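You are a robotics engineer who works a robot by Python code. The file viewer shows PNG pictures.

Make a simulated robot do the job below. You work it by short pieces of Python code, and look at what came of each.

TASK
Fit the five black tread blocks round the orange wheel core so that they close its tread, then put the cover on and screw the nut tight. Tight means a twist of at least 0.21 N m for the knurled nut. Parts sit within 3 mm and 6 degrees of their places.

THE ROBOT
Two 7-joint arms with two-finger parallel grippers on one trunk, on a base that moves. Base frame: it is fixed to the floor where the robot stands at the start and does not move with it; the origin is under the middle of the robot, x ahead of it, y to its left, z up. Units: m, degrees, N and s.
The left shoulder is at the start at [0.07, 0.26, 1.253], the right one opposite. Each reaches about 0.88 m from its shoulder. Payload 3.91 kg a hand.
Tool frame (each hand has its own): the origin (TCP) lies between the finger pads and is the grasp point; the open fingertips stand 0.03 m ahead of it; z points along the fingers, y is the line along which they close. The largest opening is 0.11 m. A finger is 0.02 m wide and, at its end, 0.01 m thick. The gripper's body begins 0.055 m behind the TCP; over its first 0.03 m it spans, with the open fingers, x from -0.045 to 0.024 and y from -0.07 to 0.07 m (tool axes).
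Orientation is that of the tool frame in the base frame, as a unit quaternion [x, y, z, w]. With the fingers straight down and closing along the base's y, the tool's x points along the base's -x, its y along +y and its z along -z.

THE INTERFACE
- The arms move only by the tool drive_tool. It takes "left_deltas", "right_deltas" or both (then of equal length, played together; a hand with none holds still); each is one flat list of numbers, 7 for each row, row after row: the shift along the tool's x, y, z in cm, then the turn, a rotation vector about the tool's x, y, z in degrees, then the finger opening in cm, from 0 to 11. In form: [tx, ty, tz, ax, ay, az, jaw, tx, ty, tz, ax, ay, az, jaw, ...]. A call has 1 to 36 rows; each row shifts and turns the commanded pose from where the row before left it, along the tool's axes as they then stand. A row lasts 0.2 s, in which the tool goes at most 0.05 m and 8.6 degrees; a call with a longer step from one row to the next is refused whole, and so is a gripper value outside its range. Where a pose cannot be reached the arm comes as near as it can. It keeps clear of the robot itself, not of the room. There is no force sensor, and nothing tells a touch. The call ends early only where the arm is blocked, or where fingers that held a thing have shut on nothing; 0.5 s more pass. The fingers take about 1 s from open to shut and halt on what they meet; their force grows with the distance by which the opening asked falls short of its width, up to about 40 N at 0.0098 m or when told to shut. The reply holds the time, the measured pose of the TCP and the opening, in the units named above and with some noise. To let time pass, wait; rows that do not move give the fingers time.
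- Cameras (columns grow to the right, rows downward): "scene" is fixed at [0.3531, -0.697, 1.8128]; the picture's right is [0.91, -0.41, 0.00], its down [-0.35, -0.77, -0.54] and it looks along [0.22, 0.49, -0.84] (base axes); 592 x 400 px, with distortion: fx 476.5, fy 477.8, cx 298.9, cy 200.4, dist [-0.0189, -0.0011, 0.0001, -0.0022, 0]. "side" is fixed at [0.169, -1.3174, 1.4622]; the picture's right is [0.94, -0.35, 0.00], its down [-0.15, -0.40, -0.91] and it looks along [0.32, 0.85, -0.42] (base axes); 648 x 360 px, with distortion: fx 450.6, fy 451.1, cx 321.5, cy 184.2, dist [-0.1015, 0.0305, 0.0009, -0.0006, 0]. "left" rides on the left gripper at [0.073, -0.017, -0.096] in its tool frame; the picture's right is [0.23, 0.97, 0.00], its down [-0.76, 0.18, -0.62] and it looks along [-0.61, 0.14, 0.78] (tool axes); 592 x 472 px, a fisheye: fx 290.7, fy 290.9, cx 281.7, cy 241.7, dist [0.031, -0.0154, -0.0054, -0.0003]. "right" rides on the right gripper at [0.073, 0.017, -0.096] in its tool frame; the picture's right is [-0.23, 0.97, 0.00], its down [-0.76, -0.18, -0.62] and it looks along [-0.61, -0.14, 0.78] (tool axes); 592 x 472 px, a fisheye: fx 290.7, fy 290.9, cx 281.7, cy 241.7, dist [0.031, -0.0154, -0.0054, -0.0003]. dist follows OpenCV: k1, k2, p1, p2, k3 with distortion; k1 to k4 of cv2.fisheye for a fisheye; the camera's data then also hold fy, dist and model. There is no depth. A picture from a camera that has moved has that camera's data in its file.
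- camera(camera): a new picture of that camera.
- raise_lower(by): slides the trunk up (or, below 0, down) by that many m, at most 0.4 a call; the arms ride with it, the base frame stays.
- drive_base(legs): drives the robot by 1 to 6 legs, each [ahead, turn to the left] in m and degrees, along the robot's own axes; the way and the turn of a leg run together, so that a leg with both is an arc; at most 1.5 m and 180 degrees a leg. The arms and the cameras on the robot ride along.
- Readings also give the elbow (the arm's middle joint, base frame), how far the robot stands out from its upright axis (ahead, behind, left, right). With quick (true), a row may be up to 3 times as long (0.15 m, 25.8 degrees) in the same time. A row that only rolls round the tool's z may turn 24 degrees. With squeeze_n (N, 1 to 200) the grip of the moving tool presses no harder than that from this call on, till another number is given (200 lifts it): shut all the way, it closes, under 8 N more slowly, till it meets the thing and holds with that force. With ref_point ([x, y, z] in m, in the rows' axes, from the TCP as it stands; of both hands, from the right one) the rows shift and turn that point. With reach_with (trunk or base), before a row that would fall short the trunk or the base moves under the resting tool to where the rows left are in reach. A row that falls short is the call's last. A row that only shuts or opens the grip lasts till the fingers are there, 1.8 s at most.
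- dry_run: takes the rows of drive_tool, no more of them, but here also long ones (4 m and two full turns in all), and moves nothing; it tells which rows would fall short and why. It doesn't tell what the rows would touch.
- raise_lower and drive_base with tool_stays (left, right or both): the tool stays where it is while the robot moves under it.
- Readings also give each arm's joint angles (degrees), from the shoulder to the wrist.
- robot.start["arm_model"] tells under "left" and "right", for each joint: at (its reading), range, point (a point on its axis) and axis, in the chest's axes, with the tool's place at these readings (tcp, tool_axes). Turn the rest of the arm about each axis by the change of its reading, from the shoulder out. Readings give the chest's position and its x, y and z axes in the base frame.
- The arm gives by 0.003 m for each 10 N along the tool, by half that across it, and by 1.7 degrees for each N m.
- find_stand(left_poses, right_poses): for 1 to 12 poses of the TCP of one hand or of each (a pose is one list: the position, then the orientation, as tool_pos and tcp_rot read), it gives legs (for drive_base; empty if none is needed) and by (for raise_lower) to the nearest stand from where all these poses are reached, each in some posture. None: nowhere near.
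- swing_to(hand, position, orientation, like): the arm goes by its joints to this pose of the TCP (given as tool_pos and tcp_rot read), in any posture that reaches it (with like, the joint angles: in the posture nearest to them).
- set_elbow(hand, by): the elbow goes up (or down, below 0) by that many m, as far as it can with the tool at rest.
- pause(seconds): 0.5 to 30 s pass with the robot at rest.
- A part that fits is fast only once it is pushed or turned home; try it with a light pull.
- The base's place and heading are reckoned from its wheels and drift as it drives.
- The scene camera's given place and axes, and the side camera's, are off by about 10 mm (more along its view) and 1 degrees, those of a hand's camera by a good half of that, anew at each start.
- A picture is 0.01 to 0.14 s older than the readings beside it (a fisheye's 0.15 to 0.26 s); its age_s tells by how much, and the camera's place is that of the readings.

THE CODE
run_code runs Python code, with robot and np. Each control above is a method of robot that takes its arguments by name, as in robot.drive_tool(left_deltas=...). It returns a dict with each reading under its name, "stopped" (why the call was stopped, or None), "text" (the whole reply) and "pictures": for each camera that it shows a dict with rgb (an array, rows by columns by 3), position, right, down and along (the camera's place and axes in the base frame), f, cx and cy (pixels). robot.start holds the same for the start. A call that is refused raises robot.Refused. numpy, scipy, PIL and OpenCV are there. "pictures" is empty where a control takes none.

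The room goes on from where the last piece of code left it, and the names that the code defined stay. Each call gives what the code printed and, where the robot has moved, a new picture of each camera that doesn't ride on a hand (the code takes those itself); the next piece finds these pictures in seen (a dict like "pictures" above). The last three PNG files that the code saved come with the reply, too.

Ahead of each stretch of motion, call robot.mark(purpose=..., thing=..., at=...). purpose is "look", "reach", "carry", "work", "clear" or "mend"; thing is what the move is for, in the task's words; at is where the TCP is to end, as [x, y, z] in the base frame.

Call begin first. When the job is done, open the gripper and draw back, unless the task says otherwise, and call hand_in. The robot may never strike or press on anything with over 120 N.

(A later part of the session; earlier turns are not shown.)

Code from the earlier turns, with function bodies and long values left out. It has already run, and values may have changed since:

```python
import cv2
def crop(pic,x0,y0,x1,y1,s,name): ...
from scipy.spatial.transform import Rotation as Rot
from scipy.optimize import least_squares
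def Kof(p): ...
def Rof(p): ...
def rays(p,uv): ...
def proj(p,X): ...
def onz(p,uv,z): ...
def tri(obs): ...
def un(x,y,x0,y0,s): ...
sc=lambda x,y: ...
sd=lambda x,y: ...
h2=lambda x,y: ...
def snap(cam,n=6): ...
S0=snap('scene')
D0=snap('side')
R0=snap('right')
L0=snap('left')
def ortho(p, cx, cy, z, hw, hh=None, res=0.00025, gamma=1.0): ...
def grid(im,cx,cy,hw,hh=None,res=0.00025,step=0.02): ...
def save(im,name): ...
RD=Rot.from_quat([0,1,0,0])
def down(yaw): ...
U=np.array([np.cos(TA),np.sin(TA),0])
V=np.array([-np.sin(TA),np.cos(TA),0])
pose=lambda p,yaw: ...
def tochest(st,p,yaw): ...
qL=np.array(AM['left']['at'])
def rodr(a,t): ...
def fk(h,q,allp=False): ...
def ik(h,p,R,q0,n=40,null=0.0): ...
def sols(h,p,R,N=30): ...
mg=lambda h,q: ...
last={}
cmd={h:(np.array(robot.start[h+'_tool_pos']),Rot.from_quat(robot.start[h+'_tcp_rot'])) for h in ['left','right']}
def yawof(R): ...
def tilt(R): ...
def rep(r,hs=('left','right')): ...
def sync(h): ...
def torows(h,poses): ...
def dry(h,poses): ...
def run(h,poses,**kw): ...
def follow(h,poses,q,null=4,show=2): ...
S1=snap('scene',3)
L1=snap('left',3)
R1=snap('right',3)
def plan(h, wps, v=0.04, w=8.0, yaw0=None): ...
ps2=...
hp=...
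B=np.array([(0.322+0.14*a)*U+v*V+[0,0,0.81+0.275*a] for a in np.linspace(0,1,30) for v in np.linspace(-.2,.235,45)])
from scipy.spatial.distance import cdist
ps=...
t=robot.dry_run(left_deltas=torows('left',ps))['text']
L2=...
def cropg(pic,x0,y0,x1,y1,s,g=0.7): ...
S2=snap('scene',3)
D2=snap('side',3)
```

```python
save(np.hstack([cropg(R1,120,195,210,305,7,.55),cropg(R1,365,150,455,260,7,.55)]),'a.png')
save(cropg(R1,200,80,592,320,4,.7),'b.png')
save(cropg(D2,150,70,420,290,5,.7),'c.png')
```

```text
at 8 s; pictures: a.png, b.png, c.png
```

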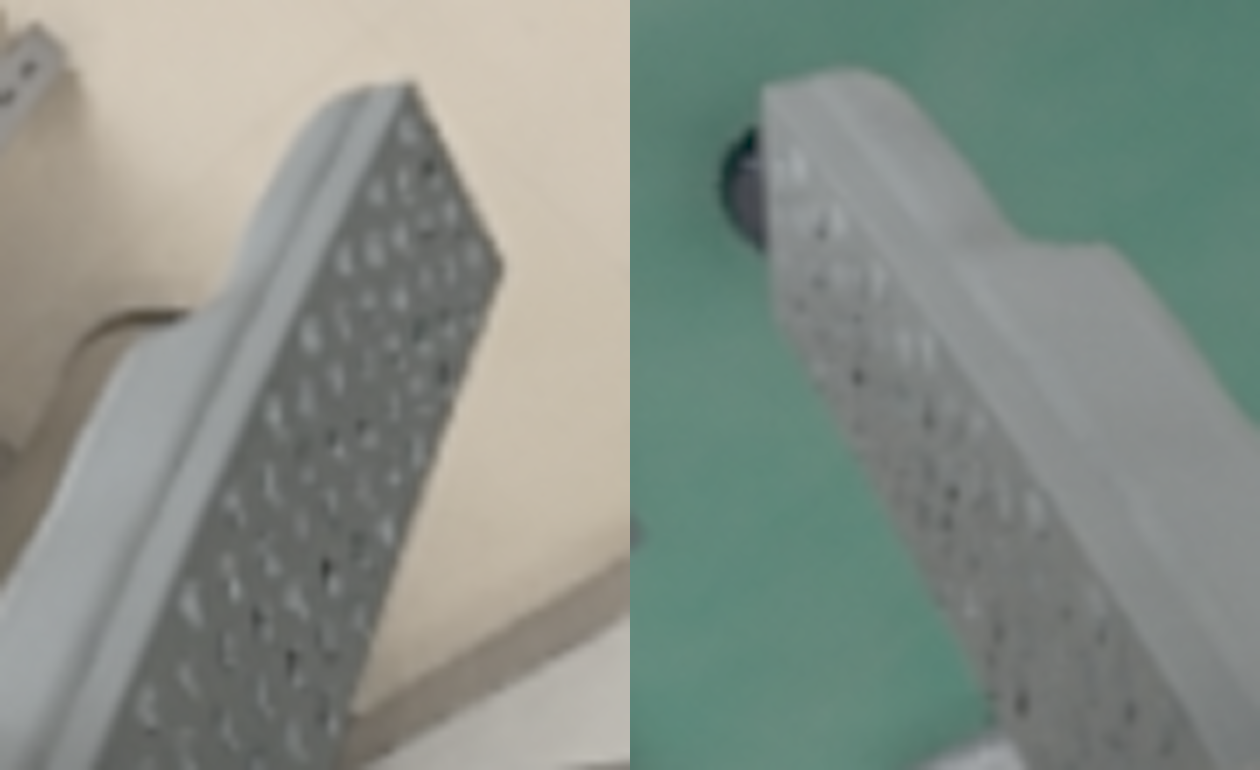

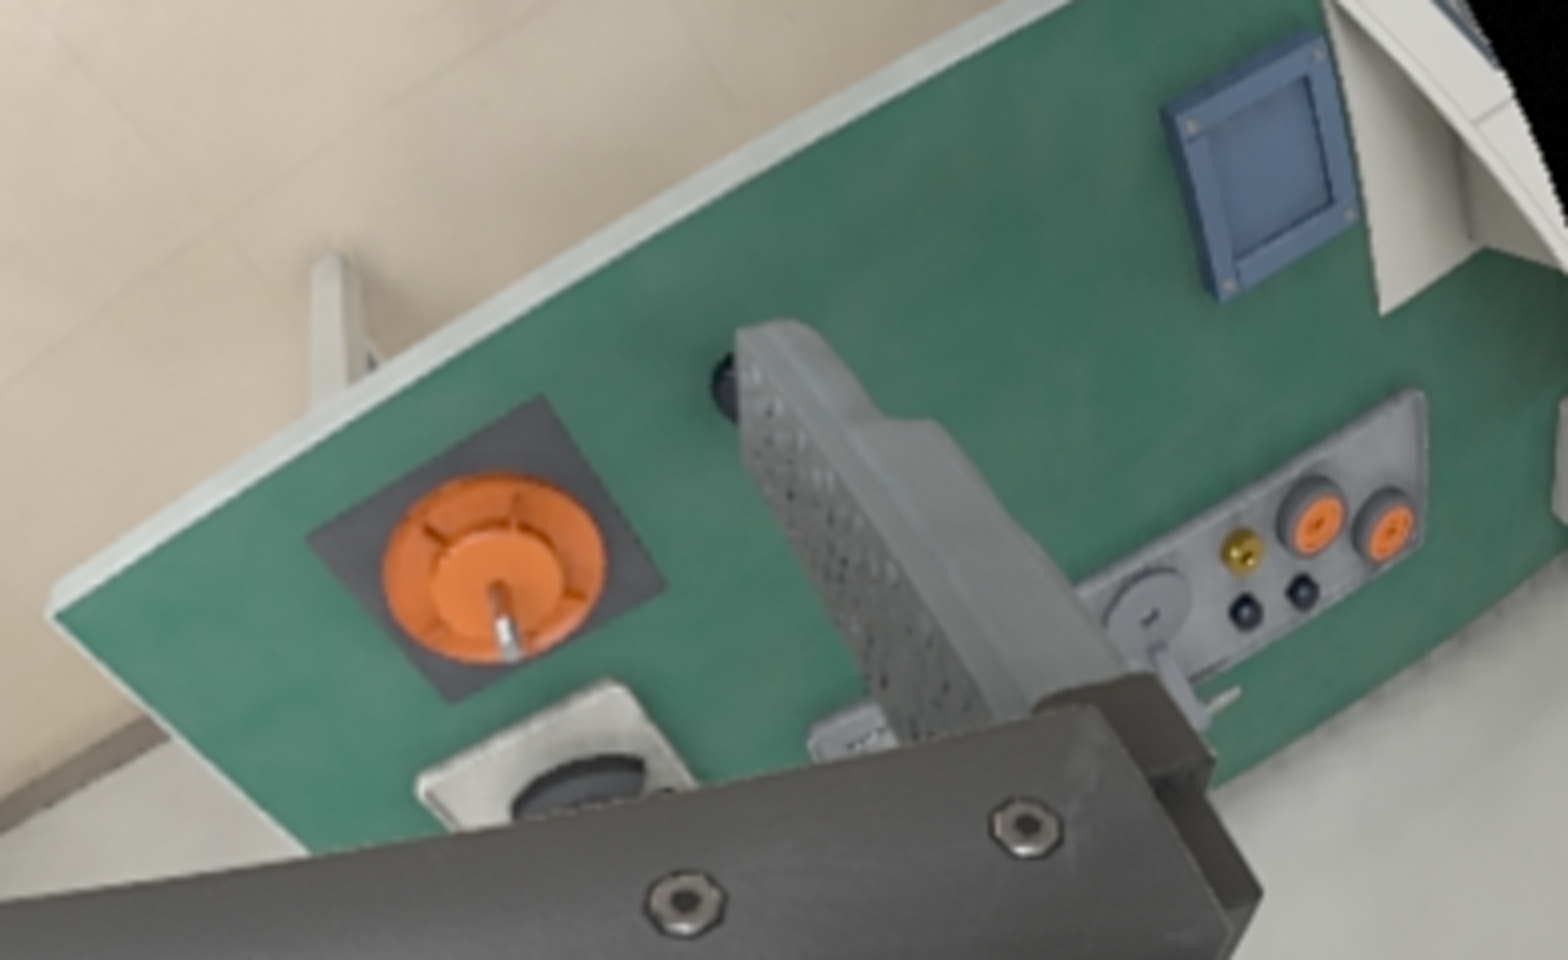

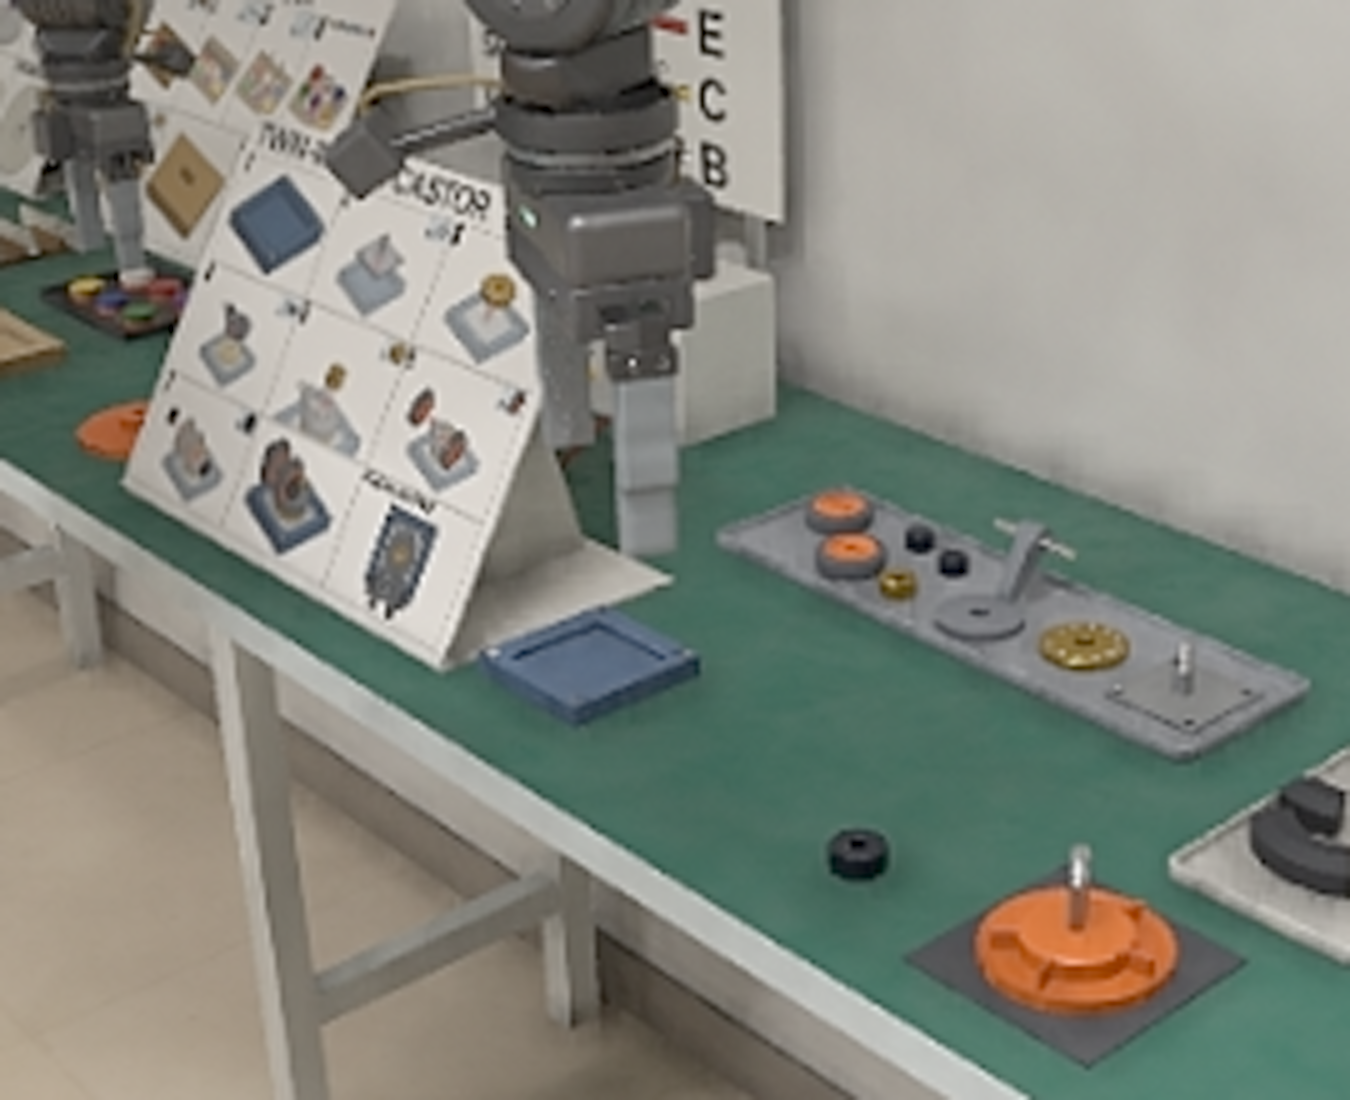

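```python
NOM={'left':(np.array([.073,-.017,-.096]),(RD.inv()*Rot.from_matrix(np.array([Rof(L0),Rof(L1)]))).mean()),
     'right':(np.array([.073,.017,-.096]),(RD.inv()*Rot.from_matrix(np.array([Rof(R0),Rof(R1)]))).mean())}
print(NOM['left'][1].as_matrix().T,NOM['right'][1].as_matrix().T)
Mn=np.array([[0.2278,0.9737,0],[-0.7618,0.1782,-0.6228],[-0.6064,0.1419,0.7824]])
NOM['left']=(NOM['left'][0],Rot.from_matrix(Mn.T));NOM['right']=(NOM['right'][0],Rot.from_matrix((Mn*np.array([[-1,1,-1],[1,-1,1],[1,-1,1]])).T))
def toolof(p,h):
    R=Rot.from_matrix(Rof(p))*NOM[h][1].inv();return np.array(p['position'])-R.apply(NOM[h][0]),R
for p,c in [(L0,'left'),(L1,'left'),(L2,'left'),(R0,'right'),(R1,'right')]:
    p['cam']=c;p['T']=toolof(p,c);print(p['T'][0],round(yawof(p['T'][1]),2),tilt(p['T'][1]))
for p in (S0,S1,S2):p['cam']='scene'
for p in (D0,D2):p['cam']='side'
CAL={c:np.zeros(6) for c in ['left','right','scene','side']}
def setpose(p,pos,R):
    q=dict(p);M=R.as_matrix();q.update(position=pos,right=M[:,0],down=M[:,1],along=M[:,2]);return q
def cal(p,C=None,T=None,d=None):
    C=C or CAL;c=p['cam'];x=C[c]
    if c in NOM:
        tp,tR=T or p['T']
        if d is not None: tp=tp+d[:3];tR=Rot.from_rotvec(d[3:])*tR
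        return setpose(p,tp+tR.apply(NOM[c][0]+x[:3]),tR*Rot.from_rotvec(x[3:])*NOM[c][1])
    return setpose(p,p['position']+x[:3],Rot.from_rotvec(x[3:])*Rot.from_matrix(Rof(p)))
I0=(np.zeros(3),Rot.identity())
FO=[(L1,[.01,-.055,.03],un(468,92,110,150,7)),(L1,[-.01,-.055,.03],un(460,338,110,150,7)),(L1,[.01,.055,.03],un(225,70,365,195,7)),(L1,[-.01,.055,.03],un(127,270,365,195,7)),
(L2,[.01,-.0325,.03],un(318,503,160,70,5)),(L2,[-.01,-.0325,.03],un(299,672,160,70,5)),(L2,[.01,.0325,.03],un(990,632,160,70,5)),(L2,[-.01,.0325,.03],un(931,795,160,70,5)),
(R1,[.01,-.0549,.03],un(414,80,120,195,7)),(R1,[-.01,-.0549,.03],un(505,268,120,195,7)),(R1,[.01,.0549,.03],un(132,88,365,150,7)),(R1,[-.01,.0549,.03],un(143,318,365,150,7))]
for p,X,uv in FO: print(p['cam'],X,uv.round(1),(proj(cal(p,T=I0),X)[0]-uv).round(1))
r4=lambda x,y:un(x,y,200,80,4);d5=lambda x,y:un(x,y,150,70,5);s5=lambda x,y:un(x,y,0,0,5);s4=lambda x,y:un(x,y,0,0,4)
OB={'mat_left':[(S0,sc(201,735)),(D0,sd(203,509)),(R0,un(686,128,260,190,8)),(L0,h2(84,390)),(R1,r4(543,393)),(L1,h2(133,346))],
'mat_near':[(S0,sc(424,936)),(D0,sd(387,615)),(R0,un(121,452,260,190,8)),(L0,h2(25,415)),(R1,r4(305,538)),(L1,h2(71,373))],
'mat_right':[(S0,sc(602,718)),(D0,sd(549,511)),(R1,r4(449,703))],
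'mat_far':[(S0,sc(383,535)),(R0,un(956,549,260,190,8)),(L0,h2(143,489)),(R1,r4(668,586)),(L1,h2(180,438))],
'hole':[(L0,un(464,497,490,90,8)),(L1,h2(1038,267)),(L2,un(819,403,160,70,5)),(S1,un(442,384,50,60,10))],
'bBL':[(L0,h2(1028,226)),(L1,h2(969,198)),(L2,un(1148,742,160,70,5)),(S2,s5(476,655)),(D2,d5(122,484))],
'bBR':[(L0,h2(506,276)),(L1,h2(514,243)),(S2,s5(977,1090)),(D2,d5(443,668))],
'bTR':[(L1,h2(545,612)),(S2,s5(1140,564))],
'bTL':[(S2,s5(554,138)),(D2,d5(259,116))],
'bback':[(S2,s5(1252,863)),(D2,d5(674,579)),(R1,r4(1381,317)),(R0,h2(1146,359))],
'f1':[(S0,s4(831,861)),(D2,d5(493,654)),(R1,r4(1319,55)),(L0,h2(480,321)),(L1,h2(494,280))],
'f2':[(S0,s4(930,945)),(D2,d5(575,699)),(R1,r4(1191,126)),(R0,h2(1062,259)),(L0,h2(367,344)),(L1,h2(397,299))],
'f3':[(S0,s4(1031,853)),(D2,d5(688,657)),(R1,r4(1230,286)),(R0,h2(1076,348)),(L0,h2(405,440)),(L1,h2(426,385))],
'f4':[(S0,s4(934,776)),(R1,r4(1350,214)),(L0,h2(506,422)),(L1,h2(513,368))],
'w1':[(S0,s4(1181,652)),(D2,d5(851,547)),(R1,r4(1318,523)),(L1,h2(507,523)),(L0,h2(503,586))],
'nut':[(S0,sc(135,535)),(D0,sd(158,393)),(L0,h2(146,412)),(L1,h2(193,366))],
'lid':[(S2,s5(182,386)),(L2,h2(221,382)),(L1,h2(1151,212))],
'lid2':[(S2,s5(336,303)),(L2,h2(204,180)),(L1,h2(1147,299))],
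}
FLAT=['mat_left','mat_near','mat_right','mat_far','bBL','bBR','bback']
KN=[(S2,L2['T'][0]+L2['T'][1].apply([0,.041,.03]),s5(416,331)),(D2,R1['T'][0]+R1['T'][1].apply([0,-.063,.03]),d5(649,553)),(D0,R0['T'][0]+R0['T'][1].apply([0,-.063,.03]),un(858,962,110,30,5)),(S0,L0['T'][0]+L0['T'][1].apply([0,-.063,.03]),s4(582,692))]
def bundle(OB,FO,KN,FLAT,cams,views):
    names=list(OB);X0=np.array([tri([(cal(p),uv) for p,uv in OB[n]])[0] for n in names]);nc=6*len(cams);nv=6*len(views)
    allp={id(p):p for n in names for p,_ in OB[n]};allp.update({id(p):p for p,_,_ in KN})
    def unp(x):
        C=dict(CAL);C.update({c:x[6*i:6*i+6] for i,c in enumerate(cams)})
        D={id(v):x[nc+6*i:nc+6*i+6] for i,v in enumerate(views)}
        return C,D,x[nc+nv:nc+nv+2],x[nc+nv+2:].reshape(-1,3)
    def f(x,show=False):
        C,D,fo,X=unp(x);pc={k:cal(p,C,d=D.get(k)) for k,p in allp.items()};r=[]
        for n,Xi in zip(names,X):
            e=[proj(pc[id(p)],Xi)[0]-uv for p,uv in OB[n]];r+=[np.ravel(e)/0.4]
            if show:print(n,Xi,np.linalg.norm(e,axis=1).round(1))
        for p,Xi,uv in FO:
            e=proj(cal(p,C,T=I0),np.array(Xi)+[np.sign(Xi[0])*fo[0],0,fo[1]])[0]-uv;r.append(e/0.5)
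            if show:print('F',e.round(1),end=' ')
        for p,Xi,uv in KN:
            e=proj(pc[id(p)],Xi)[0]-uv;r.append(e/0.8)
            if show:print('K',e.round(1),end=' ')
        for c in cams:r.append(C[c]/(np.r_[[.005]*3,[.009]*3]*(1 if c in NOM else 2)))
        for d in D.values():r.append(d/np.r_[[.0007]*3,[.001]*3])
        r.append(fo/0.0005)
        z=np.array([X[names.index(n),2] for n in FLAT])
        if len(z):r.append((z-z.mean())/0.0015)
        return np.concatenate(r)
    s=least_squares(f,np.r_[np.ravel([CAL[c] for c in cams]),np.zeros(nv+2),X0.ravel()],loss='soft_l1',x_scale=0.01,max_nfev=25)
    f(s.x,True);C,D,fo,X=unp(s.x);sd_=np.sqrt(np.diag(np.linalg.inv(s.jac.T@s.jac)))
    print('\nfo',fo)
    for i,c in enumerate(cams):print(c,C[c],sd_[6*i:6*i+6])
    print(np.array(list(D.values())))
    return C,dict(zip(names,X)),D
C,XW,DV=bundle(OB,FO,KN,FLAT,list(CAL),[L0,L1,L2,R0,R1])
```

```text
[[ 0.2289  0.9735 -0.0015]
 [-0.7617  0.1781 -0.6229]
 [-0.6061  0.1437  0.7823]] [[-0.2267  0.974  -0.0006]
 [-0.763  -0.1779 -0.6214]
 [-0.6053 -0.1404  0.7835]]
[ 0.3182 -0.0153  1.1008] 0.02 [0.0307 0.0716]
[ 0.3183 -0.0163  1.1898] 0.1 [-0.0508  0.1032]
[0.2364 0.4919 0.9672] -160.02 [-0.0489  0.3145]
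[ 0.3784 -0.5     1.0442] 0.03 [-0.0316  0.0502]
[ 0.3799 -0.5     1.1336] 0.11 [-0.1504  0.0643]
left [0.01, -0.055, 0.03] [176.4 162.7] [-1.2  1.7]
left [-0.01, -0.055, 0.03] [175.3 197.9] [-1.3  1.4]
left [0.01, 0.055, 0.03] [396.7 204.6] [-9.6  3.8]
left [-0.01, 0.055, 0.03] [382.7 233.1] [-10.3   4.3]
left [0.01, -0.0325, 0.03] [223.2 170.2] [-3.1  1.9]
left [-0.01, -0.0325, 0.03] [219.4 204. ] [-3.7  2.7]
left [0.01, 0.0325, 0.03] [357.6 196. ] [-9.   2.9]
left [-0.01, 0.0325, 0.03] [345.8 228.6] [-10.1   1.3]
right [0.01, -0.0549, 0.03] [178.7 206. ] [-2.2  2.3]
right [-0.01, -0.0549, 0.03] [191.7 232.9] [-0.6  4.5]
right [0.01, 0.0549, 0.03] [383.4 162.1] [4.5 2.3]
right [-0.01, 0.0549, 0.03] [385. 195.] [4.2 4.3]
mat_left [ 0.5317 -0.4396  0.8013] [0.2 0.2 0.5 0.7 0.1 0.5]
mat_near [ 0.579  -0.5527  0.8013] [0.2 0.2 0.6 0.5 0.4 0.8]
mat_right [ 0.6921 -0.5057  0.8009] [0.2 0.2 0.2]
mat_far [ 0.6445 -0.3926  0.8019] [0.3 0.  0.5 0.5 0.5]
hole [0.2384 0.4536 0.8138] [0.5 0.5 0.1 1.4]
bBL [0.214  0.3418 0.8008] [0.2 0.2 0.4 1.3 0.9]
bBR [ 0.3788 -0.0464  0.8029] [0.3 0.5 0.2 0.3]
bTR [0.5189 0.0128 1.0595] [0.2 0.6]
bTL [0.3509 0.3904 1.065 ] [0.4 1.2]
bback [0.5529 0.0272 0.8033] [0.2 0.2 0.2 0.6]
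f1 [ 0.4102 -0.058   0.8142] [0.6 0.3 0.1 0.4 0.4]
f2 [ 0.443  -0.1383  0.814 ] [0.4 0.6 0.2 0.3 0.2 0.7]
f3 [ 0.5221 -0.1043  0.8143] [0.3 0.7 0.1 0.5 0.1 0.2]
f4 [ 0.4878 -0.0274  0.8168] [0.  0.1 0.2 0.2]
w1 [ 0.6693 -0.0039  0.8191] [0.2 0.4 0.1 0.3 0.6]
nut [ 0.5398 -0.3516  0.8151] [0.7 0.7 1.5 0.3]
lid [0.0884 0.6219 0.8083] [1.5 0.3 2. ]
lid2 [0.1904 0.6617 0.8094] [0.5 0.6 2.6]
F [ 0.2 -0.1] F [ 0.5 -0.3] F [0.1 0.8] F [-0.1  1.4] F [ 0.2 -0.4] F [0.  0.6] F [-0.4 -0. ] F [-1.1 -1.5] F [-0.3 -0.3] F [0.1 0. ] F [0.1 0.5] F [-0.1 -0.2] K [ 0.7 -1.9] K [ 1.1 -0.2] K [ 0.6 -0.5] K [ 0.2 -1.5] 
fo [-0.0005 -0.0005]
left [-0.0056 -0.0007  0.0033  0.0009  0.0103  0.0186] [0.0005 0.0004 0.0009 0.0022 0.0032 0.002 ]
right [ 0.0013 -0.0007 -0.0051 -0.0091 -0.0051 -0.0031] [0.0007 0.0005 0.0009 0.0026 0.0046 0.0019]
scene [ 0.0059 -0.0025  0.0056  0.0009 -0.0044 -0.0035] [0.0048 0.0034 0.0041 0.0036 0.0053 0.002 ]
side [ 0.0077  0.0078 -0.0063 -0.0011  0.0062 -0.0119] [0.0044 0.0044 0.0044 0.0028 0.0052 0.0024]
[[-0.0009 -0.0008  0.0001 -0.0003  0.0004  0.0003]
 [ 0.0001  0.0002  0.0011 -0.0002 -0.0003  0.0004]
 [ 0.0002  0.0001  0.0001 -0.0002 -0.0001 -0.0004]
 [ 0.0005  0.0006 -0.0003 -0.0001 -0.0001 -0.    ]
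 [-0.0003 -0.0001  0.0003  0.0001 -0.      0.0002]]
at 8 s; pictures: none, as the robot has not moved
```

```python
CAL.update(C)
from scipy.ndimage import map_coordinates, gaussian_filter
def shot(h,n=4):
    p=snap(h,n);p['cam']=h
    if h in NOM:
        tp,tR=toolof(p,h);p['Tcam']=(tp,tR);p['cmd']=cmd[h]
        rp=np.array(last[h+'_tool_pos']);rR=Rot.from_quat(last[h+'_tcp_rot']);p['Tread']=(rp,rR)
        p['T']=((tp+rp)/2,Rot.concatenate([tR,rR]).mean());p['w']=last[h+'_width'];p['q']=last[h+'_joint angles']
        print('shot',h,'cam-tool',tp,'%.2f'%yawof(tR),tilt(tR).round(2))
    return p
def edges(p,Xs,rng_=3.,dX=None,wts=(1,1,1),sign=0):
    uv=proj(p,Xs)
    t=(proj(p,Xs+dX*1e-4)-uv) if dX is not None else np.gradient(uv,axis=0)
    n=np.c_[t[:,1],-t[:,0]];n/=np.linalg.norm(n,axis=1)[:,None]
    s=np.arange(-rng_-.5,rng_+.51,0.1);P_=uv[:,None]+s[None,:,None]*n[:,None]
    I=np.stack([map_coordinates(p['rgb'][...,c].astype(float),[P_[...,1],P_[...,0]],order=3,mode='nearest') for c in range(3)],-1)
    g=I[:,10:]-I[:,:-10];ss=s[5:-5]
    G=sign*(g@np.array(wts,float)) if sign else np.linalg.norm(g*np.array(wts),axis=-1)
    k=G.argmax(1);st=G.max(1)*((k>0)&(k<len(ss)-1))
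    return uv+ss[k][:,None]*n,st
def circ(c,r,a0=0,a1=360,n=60):
    a=np.radians(np.linspace(a0,a1,n));return np.c_[c[0]+r*np.cos(a),c[1]+r*np.sin(a),np.full(n,c[2])]
def fitc(Q):
    s=least_squares(lambda x:np.hypot(Q[:,0]-x[0],Q[:,1]-x[1])-x[2],[*Q[:,:2].mean(0),0.03],loss='cauchy',f_scale=0.0003);return s.x,np.median(np.abs(s.fun))
def getc(p,c,r,a0=0,a1=360,rg=5,thr=6,**k):
    for rr in (rg,2):
        e,st=edges(p,circ(c,r,a0,a1),rr,**k);e=e[st>thr];x,m=fitc(onz(p,e,c[2]));c=[x[0],x[1],c[2]];r=x[2]
    return e,x,m
pc=cal(L2)
print(getc(pc,[.2384,.4536,.814],.018)[1:],getc(pc,[.2384,.4536,.80],.049)[1:])
r=run('left',plan('left',[(0.2385,0.456,0.885,200,6.5)],v=0.025))
L3=shot('left');save(cropg(L3,100,40,480,340,4,.7),'a.png')
```

```text
(array([0.238 , 0.4534, 0.018 ]), np.float64(0.00016359806937004534)) (array([0.2378, 0.4532, 0.051 ]), np.float64(0.00015317778047357553))
t 9.0 stopped None
left [0.2382, 0.4569, 0.8856] yaw -160.08 tilt [0.07 0.25] w 0.065 q [70.7, 79.7, -121.9, 125.8, -46.9, -30.3, -35.0] | cmd [0.2385 0.456  0.885 ] -160.00
shot left cam-tool [0.2388 0.4569 0.8859] -160.16 [-0.02  0.31]
at 9 s; pictures: scene, side, a.png
```

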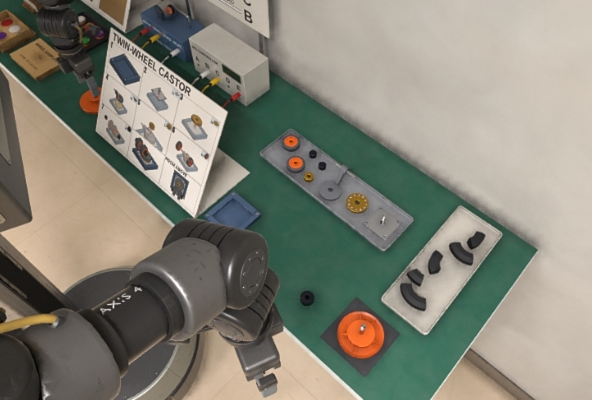

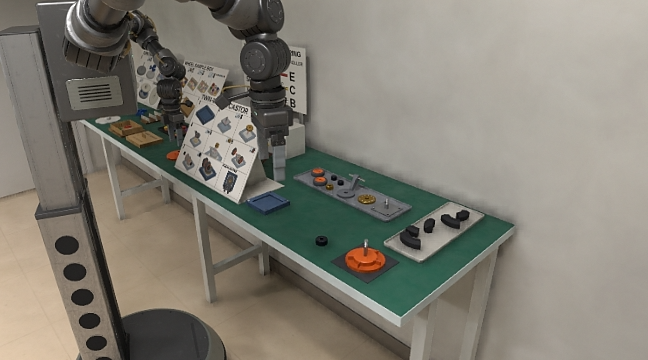

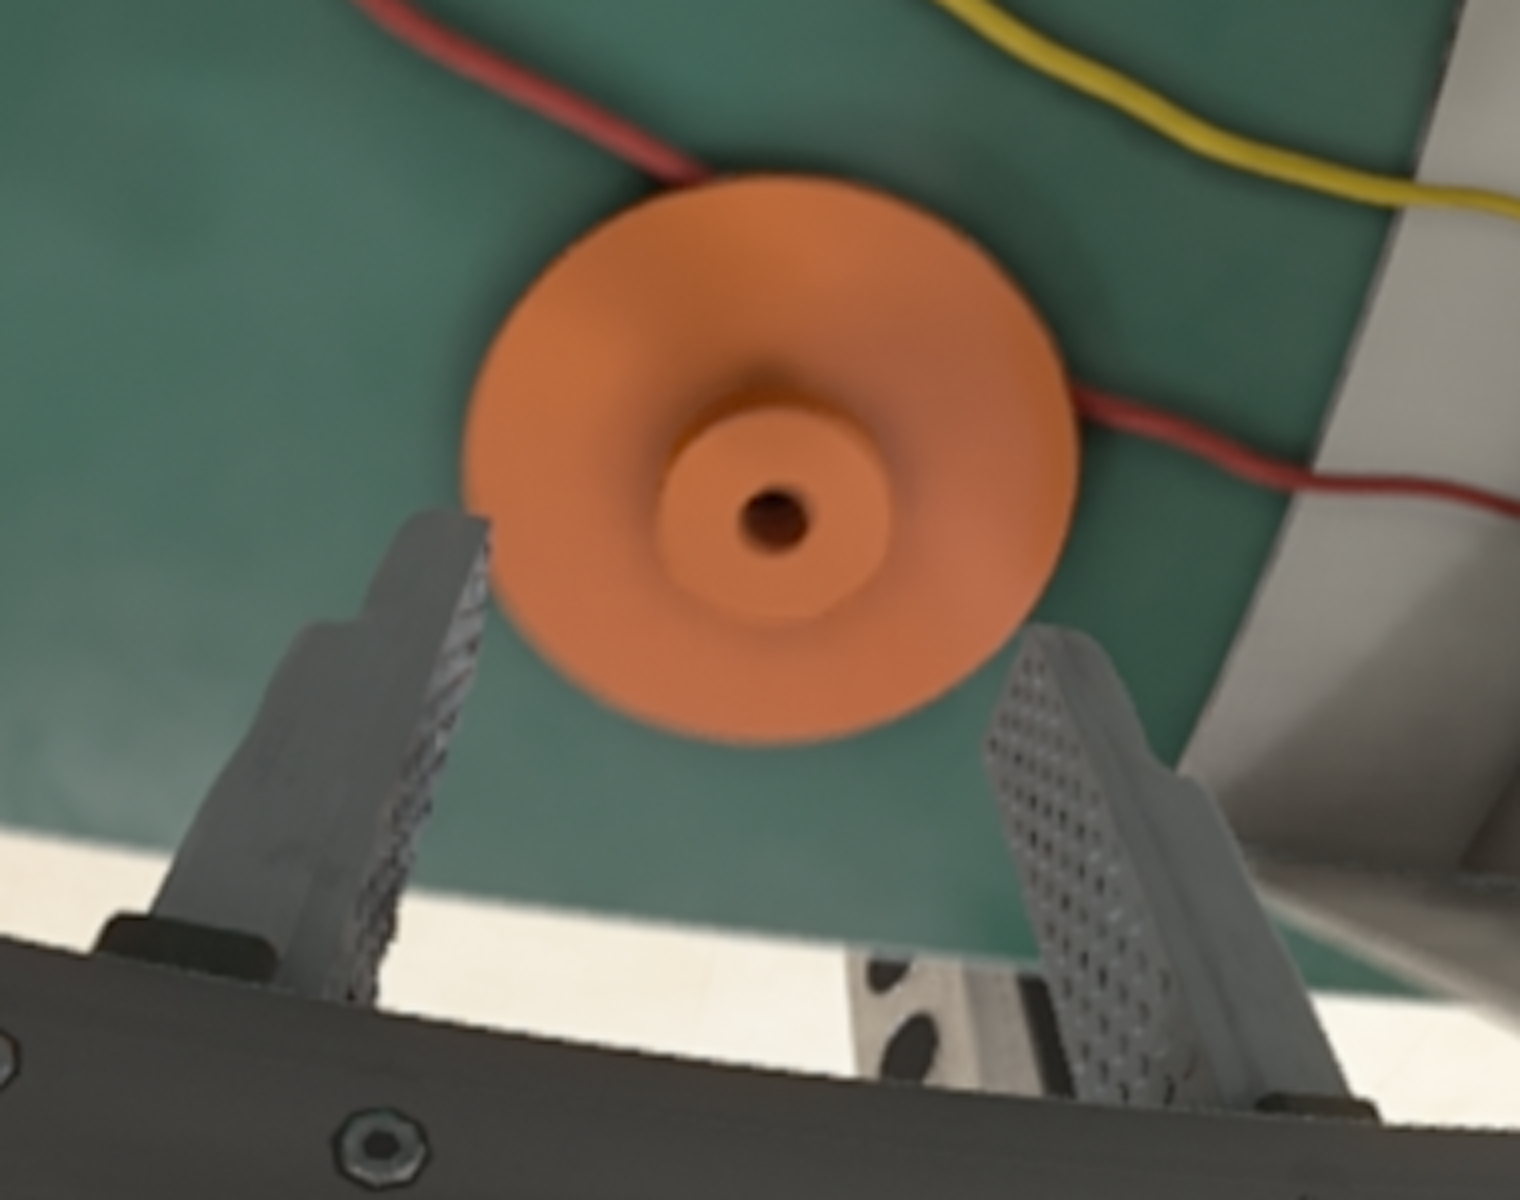

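```python
p2,p3=cal(L2),cal(L3)
print(tri([(p2,un(819,403,160,70,5)),(p3,un(775,520,100,40,4))]))
E={}
for nm,z,r_ in [('hub',.814,.018),('disc',.80,.051),('hole',.814,.0053)]:
    for k,p in [(2,p2),(3,p3)]:
        c=onz(p,un(819,403,160,70,5) if k==2 else un(775,520,100,40,4),.814)[0]
        e,x,m=getc(p,[c[0],c[1],z],r_,rg=4 if nm!='hole' else 2.5);E[nm,k]=e
    for zz in np.arange(z-.005,z+.021,.005):
        print(nm,round(zz,3),fitc(onz(p2,E[nm,2],zz))[0]*1000,fitc(onz(p3,E[nm,3],zz))[0]*1000)
S3=shot('scene',3);D3=shot('side',3)
save(np.hstack([cropg(S3,55,55,125,135,10),cropg(D3,140,105,210,185,10)]),'a.png')
```

```text
(array([0.2366, 0.4512, 0.8081]), [array([0.4, 0.5]), array([-0.5, -0.8])])
hub 0.809 [236.8733 451.8705  18.3576] [236.5804 451.003   18.2493]
hub 0.814 [238.006  453.4473  17.9919] [238.322  452.3299  17.7128]
hub 0.819 [239.1387 455.0241  17.6263] [240.0637 453.6568  17.1762]
hub 0.824 [240.2713 456.6009  17.2607] [241.8055 454.9838  16.6396]
hub 0.829 [241.404  458.1777  16.8951] [243.5475 456.3107  16.1029]
hub 0.834 [242.5366 459.7545  16.5295] [245.2897 457.6375  15.5661]
disc 0.795 [236.7843 451.6627  51.9451] [236.2373 450.7635  52.0853]
disc 0.8 [237.8584 453.1604  50.9652] [237.8576 451.9958  50.668 ]
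disc 0.805 [238.9324 454.658   49.9852] [239.4779 453.2281  49.2507]
disc 0.81 [240.0065 456.1557  49.0052] [241.0981 454.4603  47.8334]
disc 0.815 [241.0805 457.6533  48.0253] [242.7183 455.6925  46.4161]
disc 0.82 [242.1545 459.151   47.0453] [244.3384 456.9246  44.9989]
hole 0.809 [236.9313 451.8707   5.4822] [236.0192 450.97     5.5813]
hole 0.814 [238.0625 453.4477   5.3729] [237.7801 452.2967   5.4167]
hole 0.819 [239.1937 455.0247   5.2637] [239.541  453.6234   5.2521]
hole 0.824 [240.3248 456.6017   5.1545] [241.302  454.9501   5.0876]
hole 0.829 [241.456  458.1787   5.0453] [243.0629 456.2768   4.923 ]
hole 0.834 [242.5872 459.7556   4.9361] [244.8239 457.6035   4.7584]
at 10 s; pictures: a.png
```

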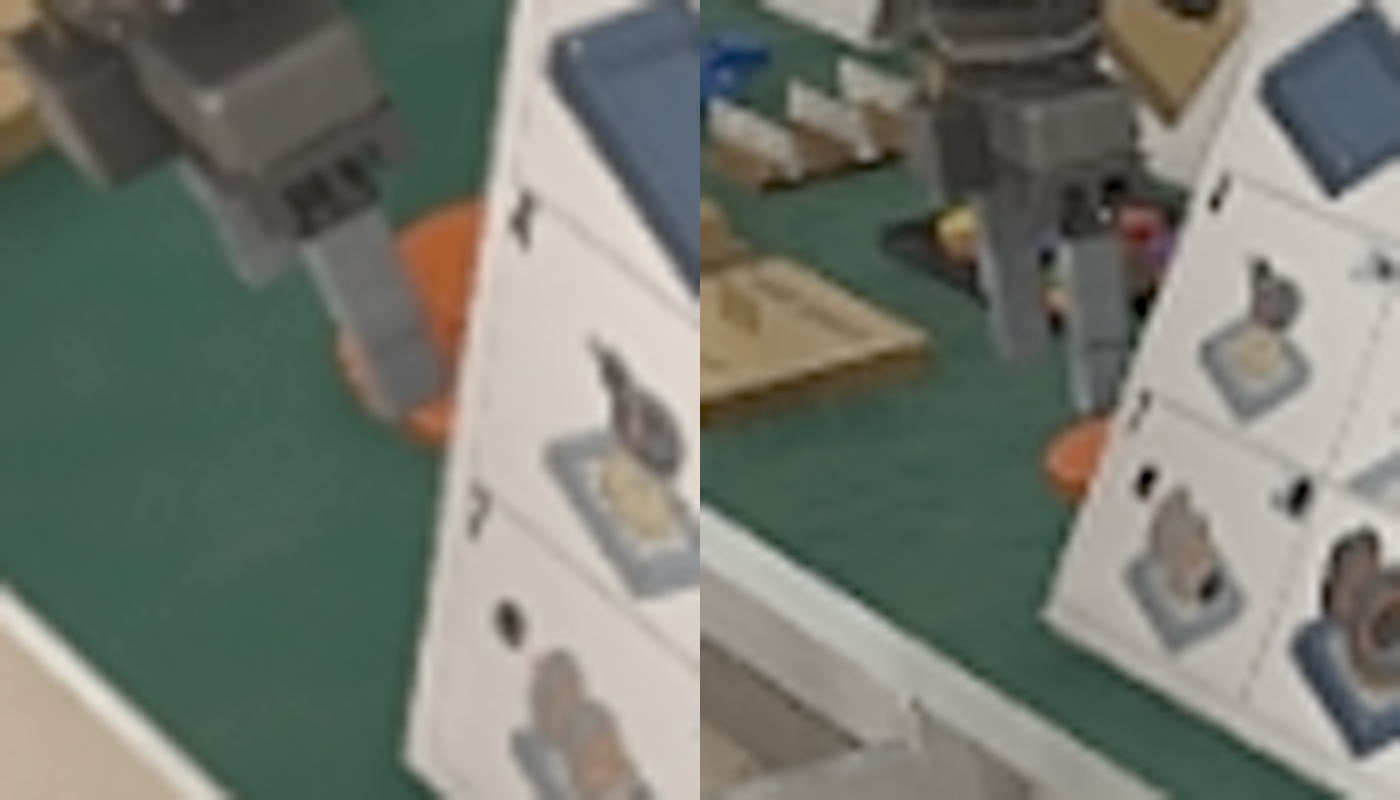

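```python
robot.mark(purpose='reach',thing='cover',at=[0.2384,0.452,0.835])
r=run('left',plan('left',[(0.2384,0.452,0.835,200,5.2)],v=0.015))
L4=shot('left');save(cropg(L4,100,60,480,360,4,.7),'a.png')
p4=cal(L4)
for nm,z,r_ in [('hub',.815,.0177),('disc',.801,.0505),('hole',.815,.0053)]:
    e,x,m=getc(p4,[.2384,.4528,z],r_,rg=5 if nm!='hole' else 3);E[nm,4]=e
    for zz in np.arange(z-.005,z+.011,.005):
        print(nm,round(zz,3),*[(fitc(onz(p,E[nm,k],zz))[0]*1000).round(2) for k,p in [(2,p2),(3,p3),(4,p4)]])
```

```text
t 10.9 stopped None
left [0.2379, 0.4528, 0.8363] yaw -160.19 tilt [-0.23 -0.04] w 0.0527 q [62.8, 74.2, -123.1, 118.3, -36.2, -30.8, -39.6] | cmd [0.2384 0.452  0.835 ] -160.00
shot left cam-tool [0.238  0.4525 0.8369] -160.15 [-0.22 -0.09]
code16:25: RuntimeWarning: Mean of empty slice.
  s=least_squares(lambda x:np.hypot(Q[:,0]-x[0],Q[:,1]-x[1])-x[2],[*Q[:,:2].mean(0),0.03],loss='cauchy',f_scale=0.0003);return s.x,np.median(np.abs(s.fun))
numpy/_core/_methods.py:136: RuntimeWarning: invalid value encountered in divide
  ret = um.true_divide(
Traceback (most recent call last):
  File "code18", line 7, in <module>
    e,x,m=getc(p4,[.2384,.4528,z],r_,rg=5 if nm!='hole' else 3);E[nm,4]=e
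          ~~~~^^^^^^^^^^^^^^^^^^^^^^^^^^^^^^^^^^^^^^^^^^^^^^^^^
  File "code16", line 28, in getc
    e,st=edges(p,circ(c,r,a0,a1),rr,**k);e=e[st>thr];x,m=fitc(onz(p,e,c[2]));c=[x[0],x[1],c[2]];r=x[2]
                                                         ~~~~^^^^^^^^^^^^^^^
  File "code16", line 25, in fitc
    s=least_squares(lambda x:np.hypot(Q[:,0]-x[0],Q[:,1]-x[1])-x[2],[*Q[:,:2].mean(0),0.03],loss='cauchy',f_scale=0.0003);return s.x,np.median(np.abs(s.fun))
ValueError: Initial guess is outside of provided bounds
at 11 s; pictures: scene, side, a.png
```

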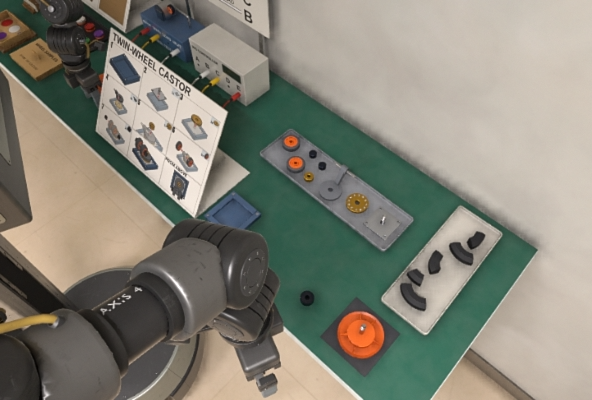

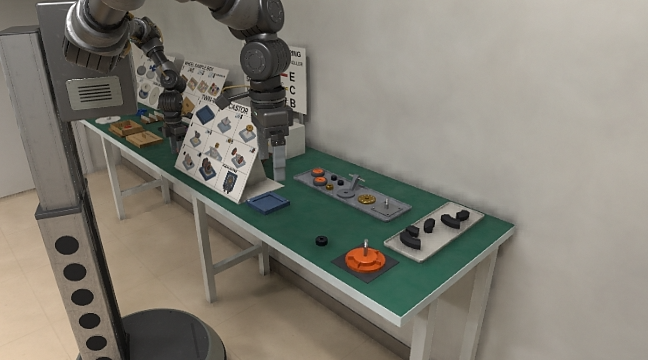

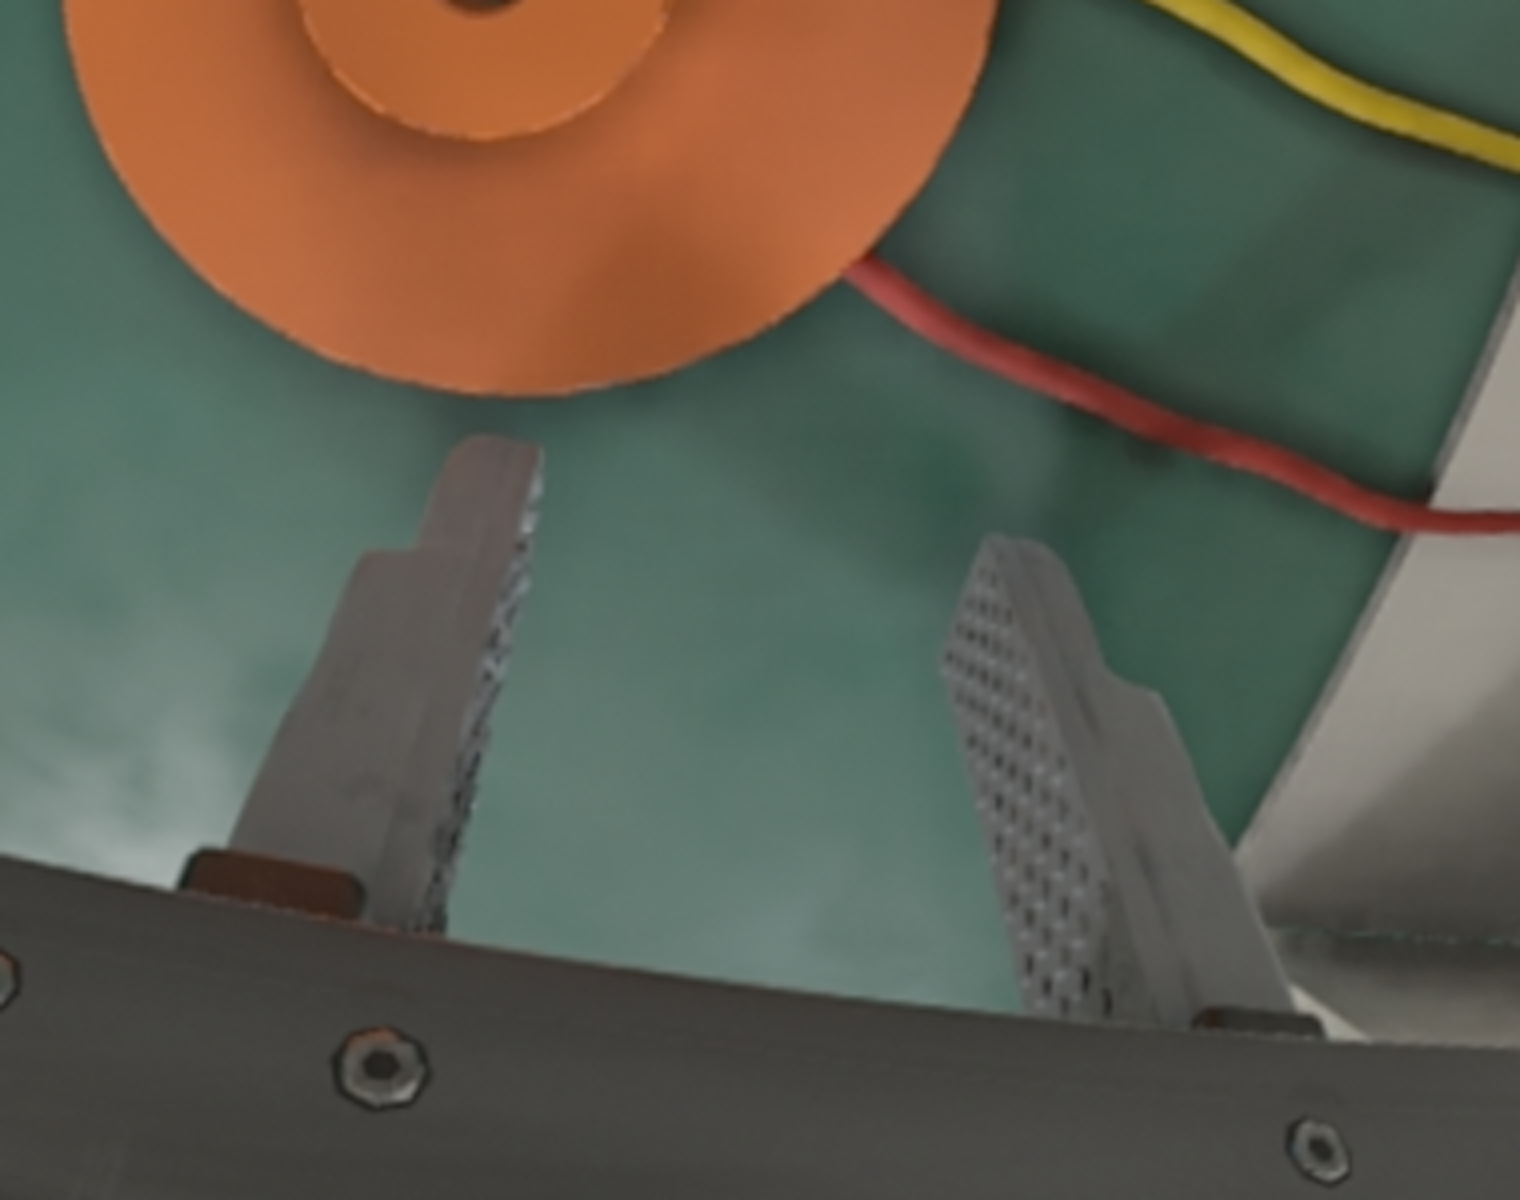

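```python
L4b=shot('left')
save(np.hstack([cropg(L3,60,0,540,330,2,.7),cropg(L4b,60,0,540,330,2,.7)]),'a.png')
save(cropg(L4b,90,0,430,240,5,.7),'b.png')
S4=shot('scene',3);D4=shot('side',3)
save(np.hstack([cropg(S4,55,45,135,135,10),cropg(D4,140,95,210,185,10)]),'c.png')
print(r['text'])
```

```text
shot left cam-tool [0.238  0.4525 0.8369] -160.15 [-0.22 -0.09]
time: 10.9
left_tool_pos: [0.2379, 0.4528, 0.8363]
left_tcp_rot: [0.985, 0.172, -0.002, 0.0]
left_width: 0.0527
left_joint angles: [62.8, 74.2, -123.1, 118.3, -36.2, -30.8, -39.6]
left_elbow: [0.1761, 0.6175, 1.2705]
right_tool_pos: [0.379, -0.4985, 1.1347]
right_tcp_rot: [0.0, 1.0, 0.0, 0.0]
right_width: 0.1098
right_joint angles: [-25.7, 119.5, 10.8, 121.2, -61.2, 13.6, 134.2]
right_elbow: [0.18, -0.5883, 1.5028]
left joints allow a turn about the tool's z of: [130.0, -210.0]
trunk travel left (down, up): [-0.853, 0.087]
robot x, y, heading: [0.0057, -0.0043, 0.0]
stands out: [0.432, 0.284, 0.693, 0.67]
chest position: [0.0006, -0.0001, 1.3438]
chest axes: [[1.0, 0.0, -0.0001], [0.0, 1.0, -0.0001], [0.0001, 0.0001, 1.0]]
at 11 s; pictures: a.png, b.png, c.png
```

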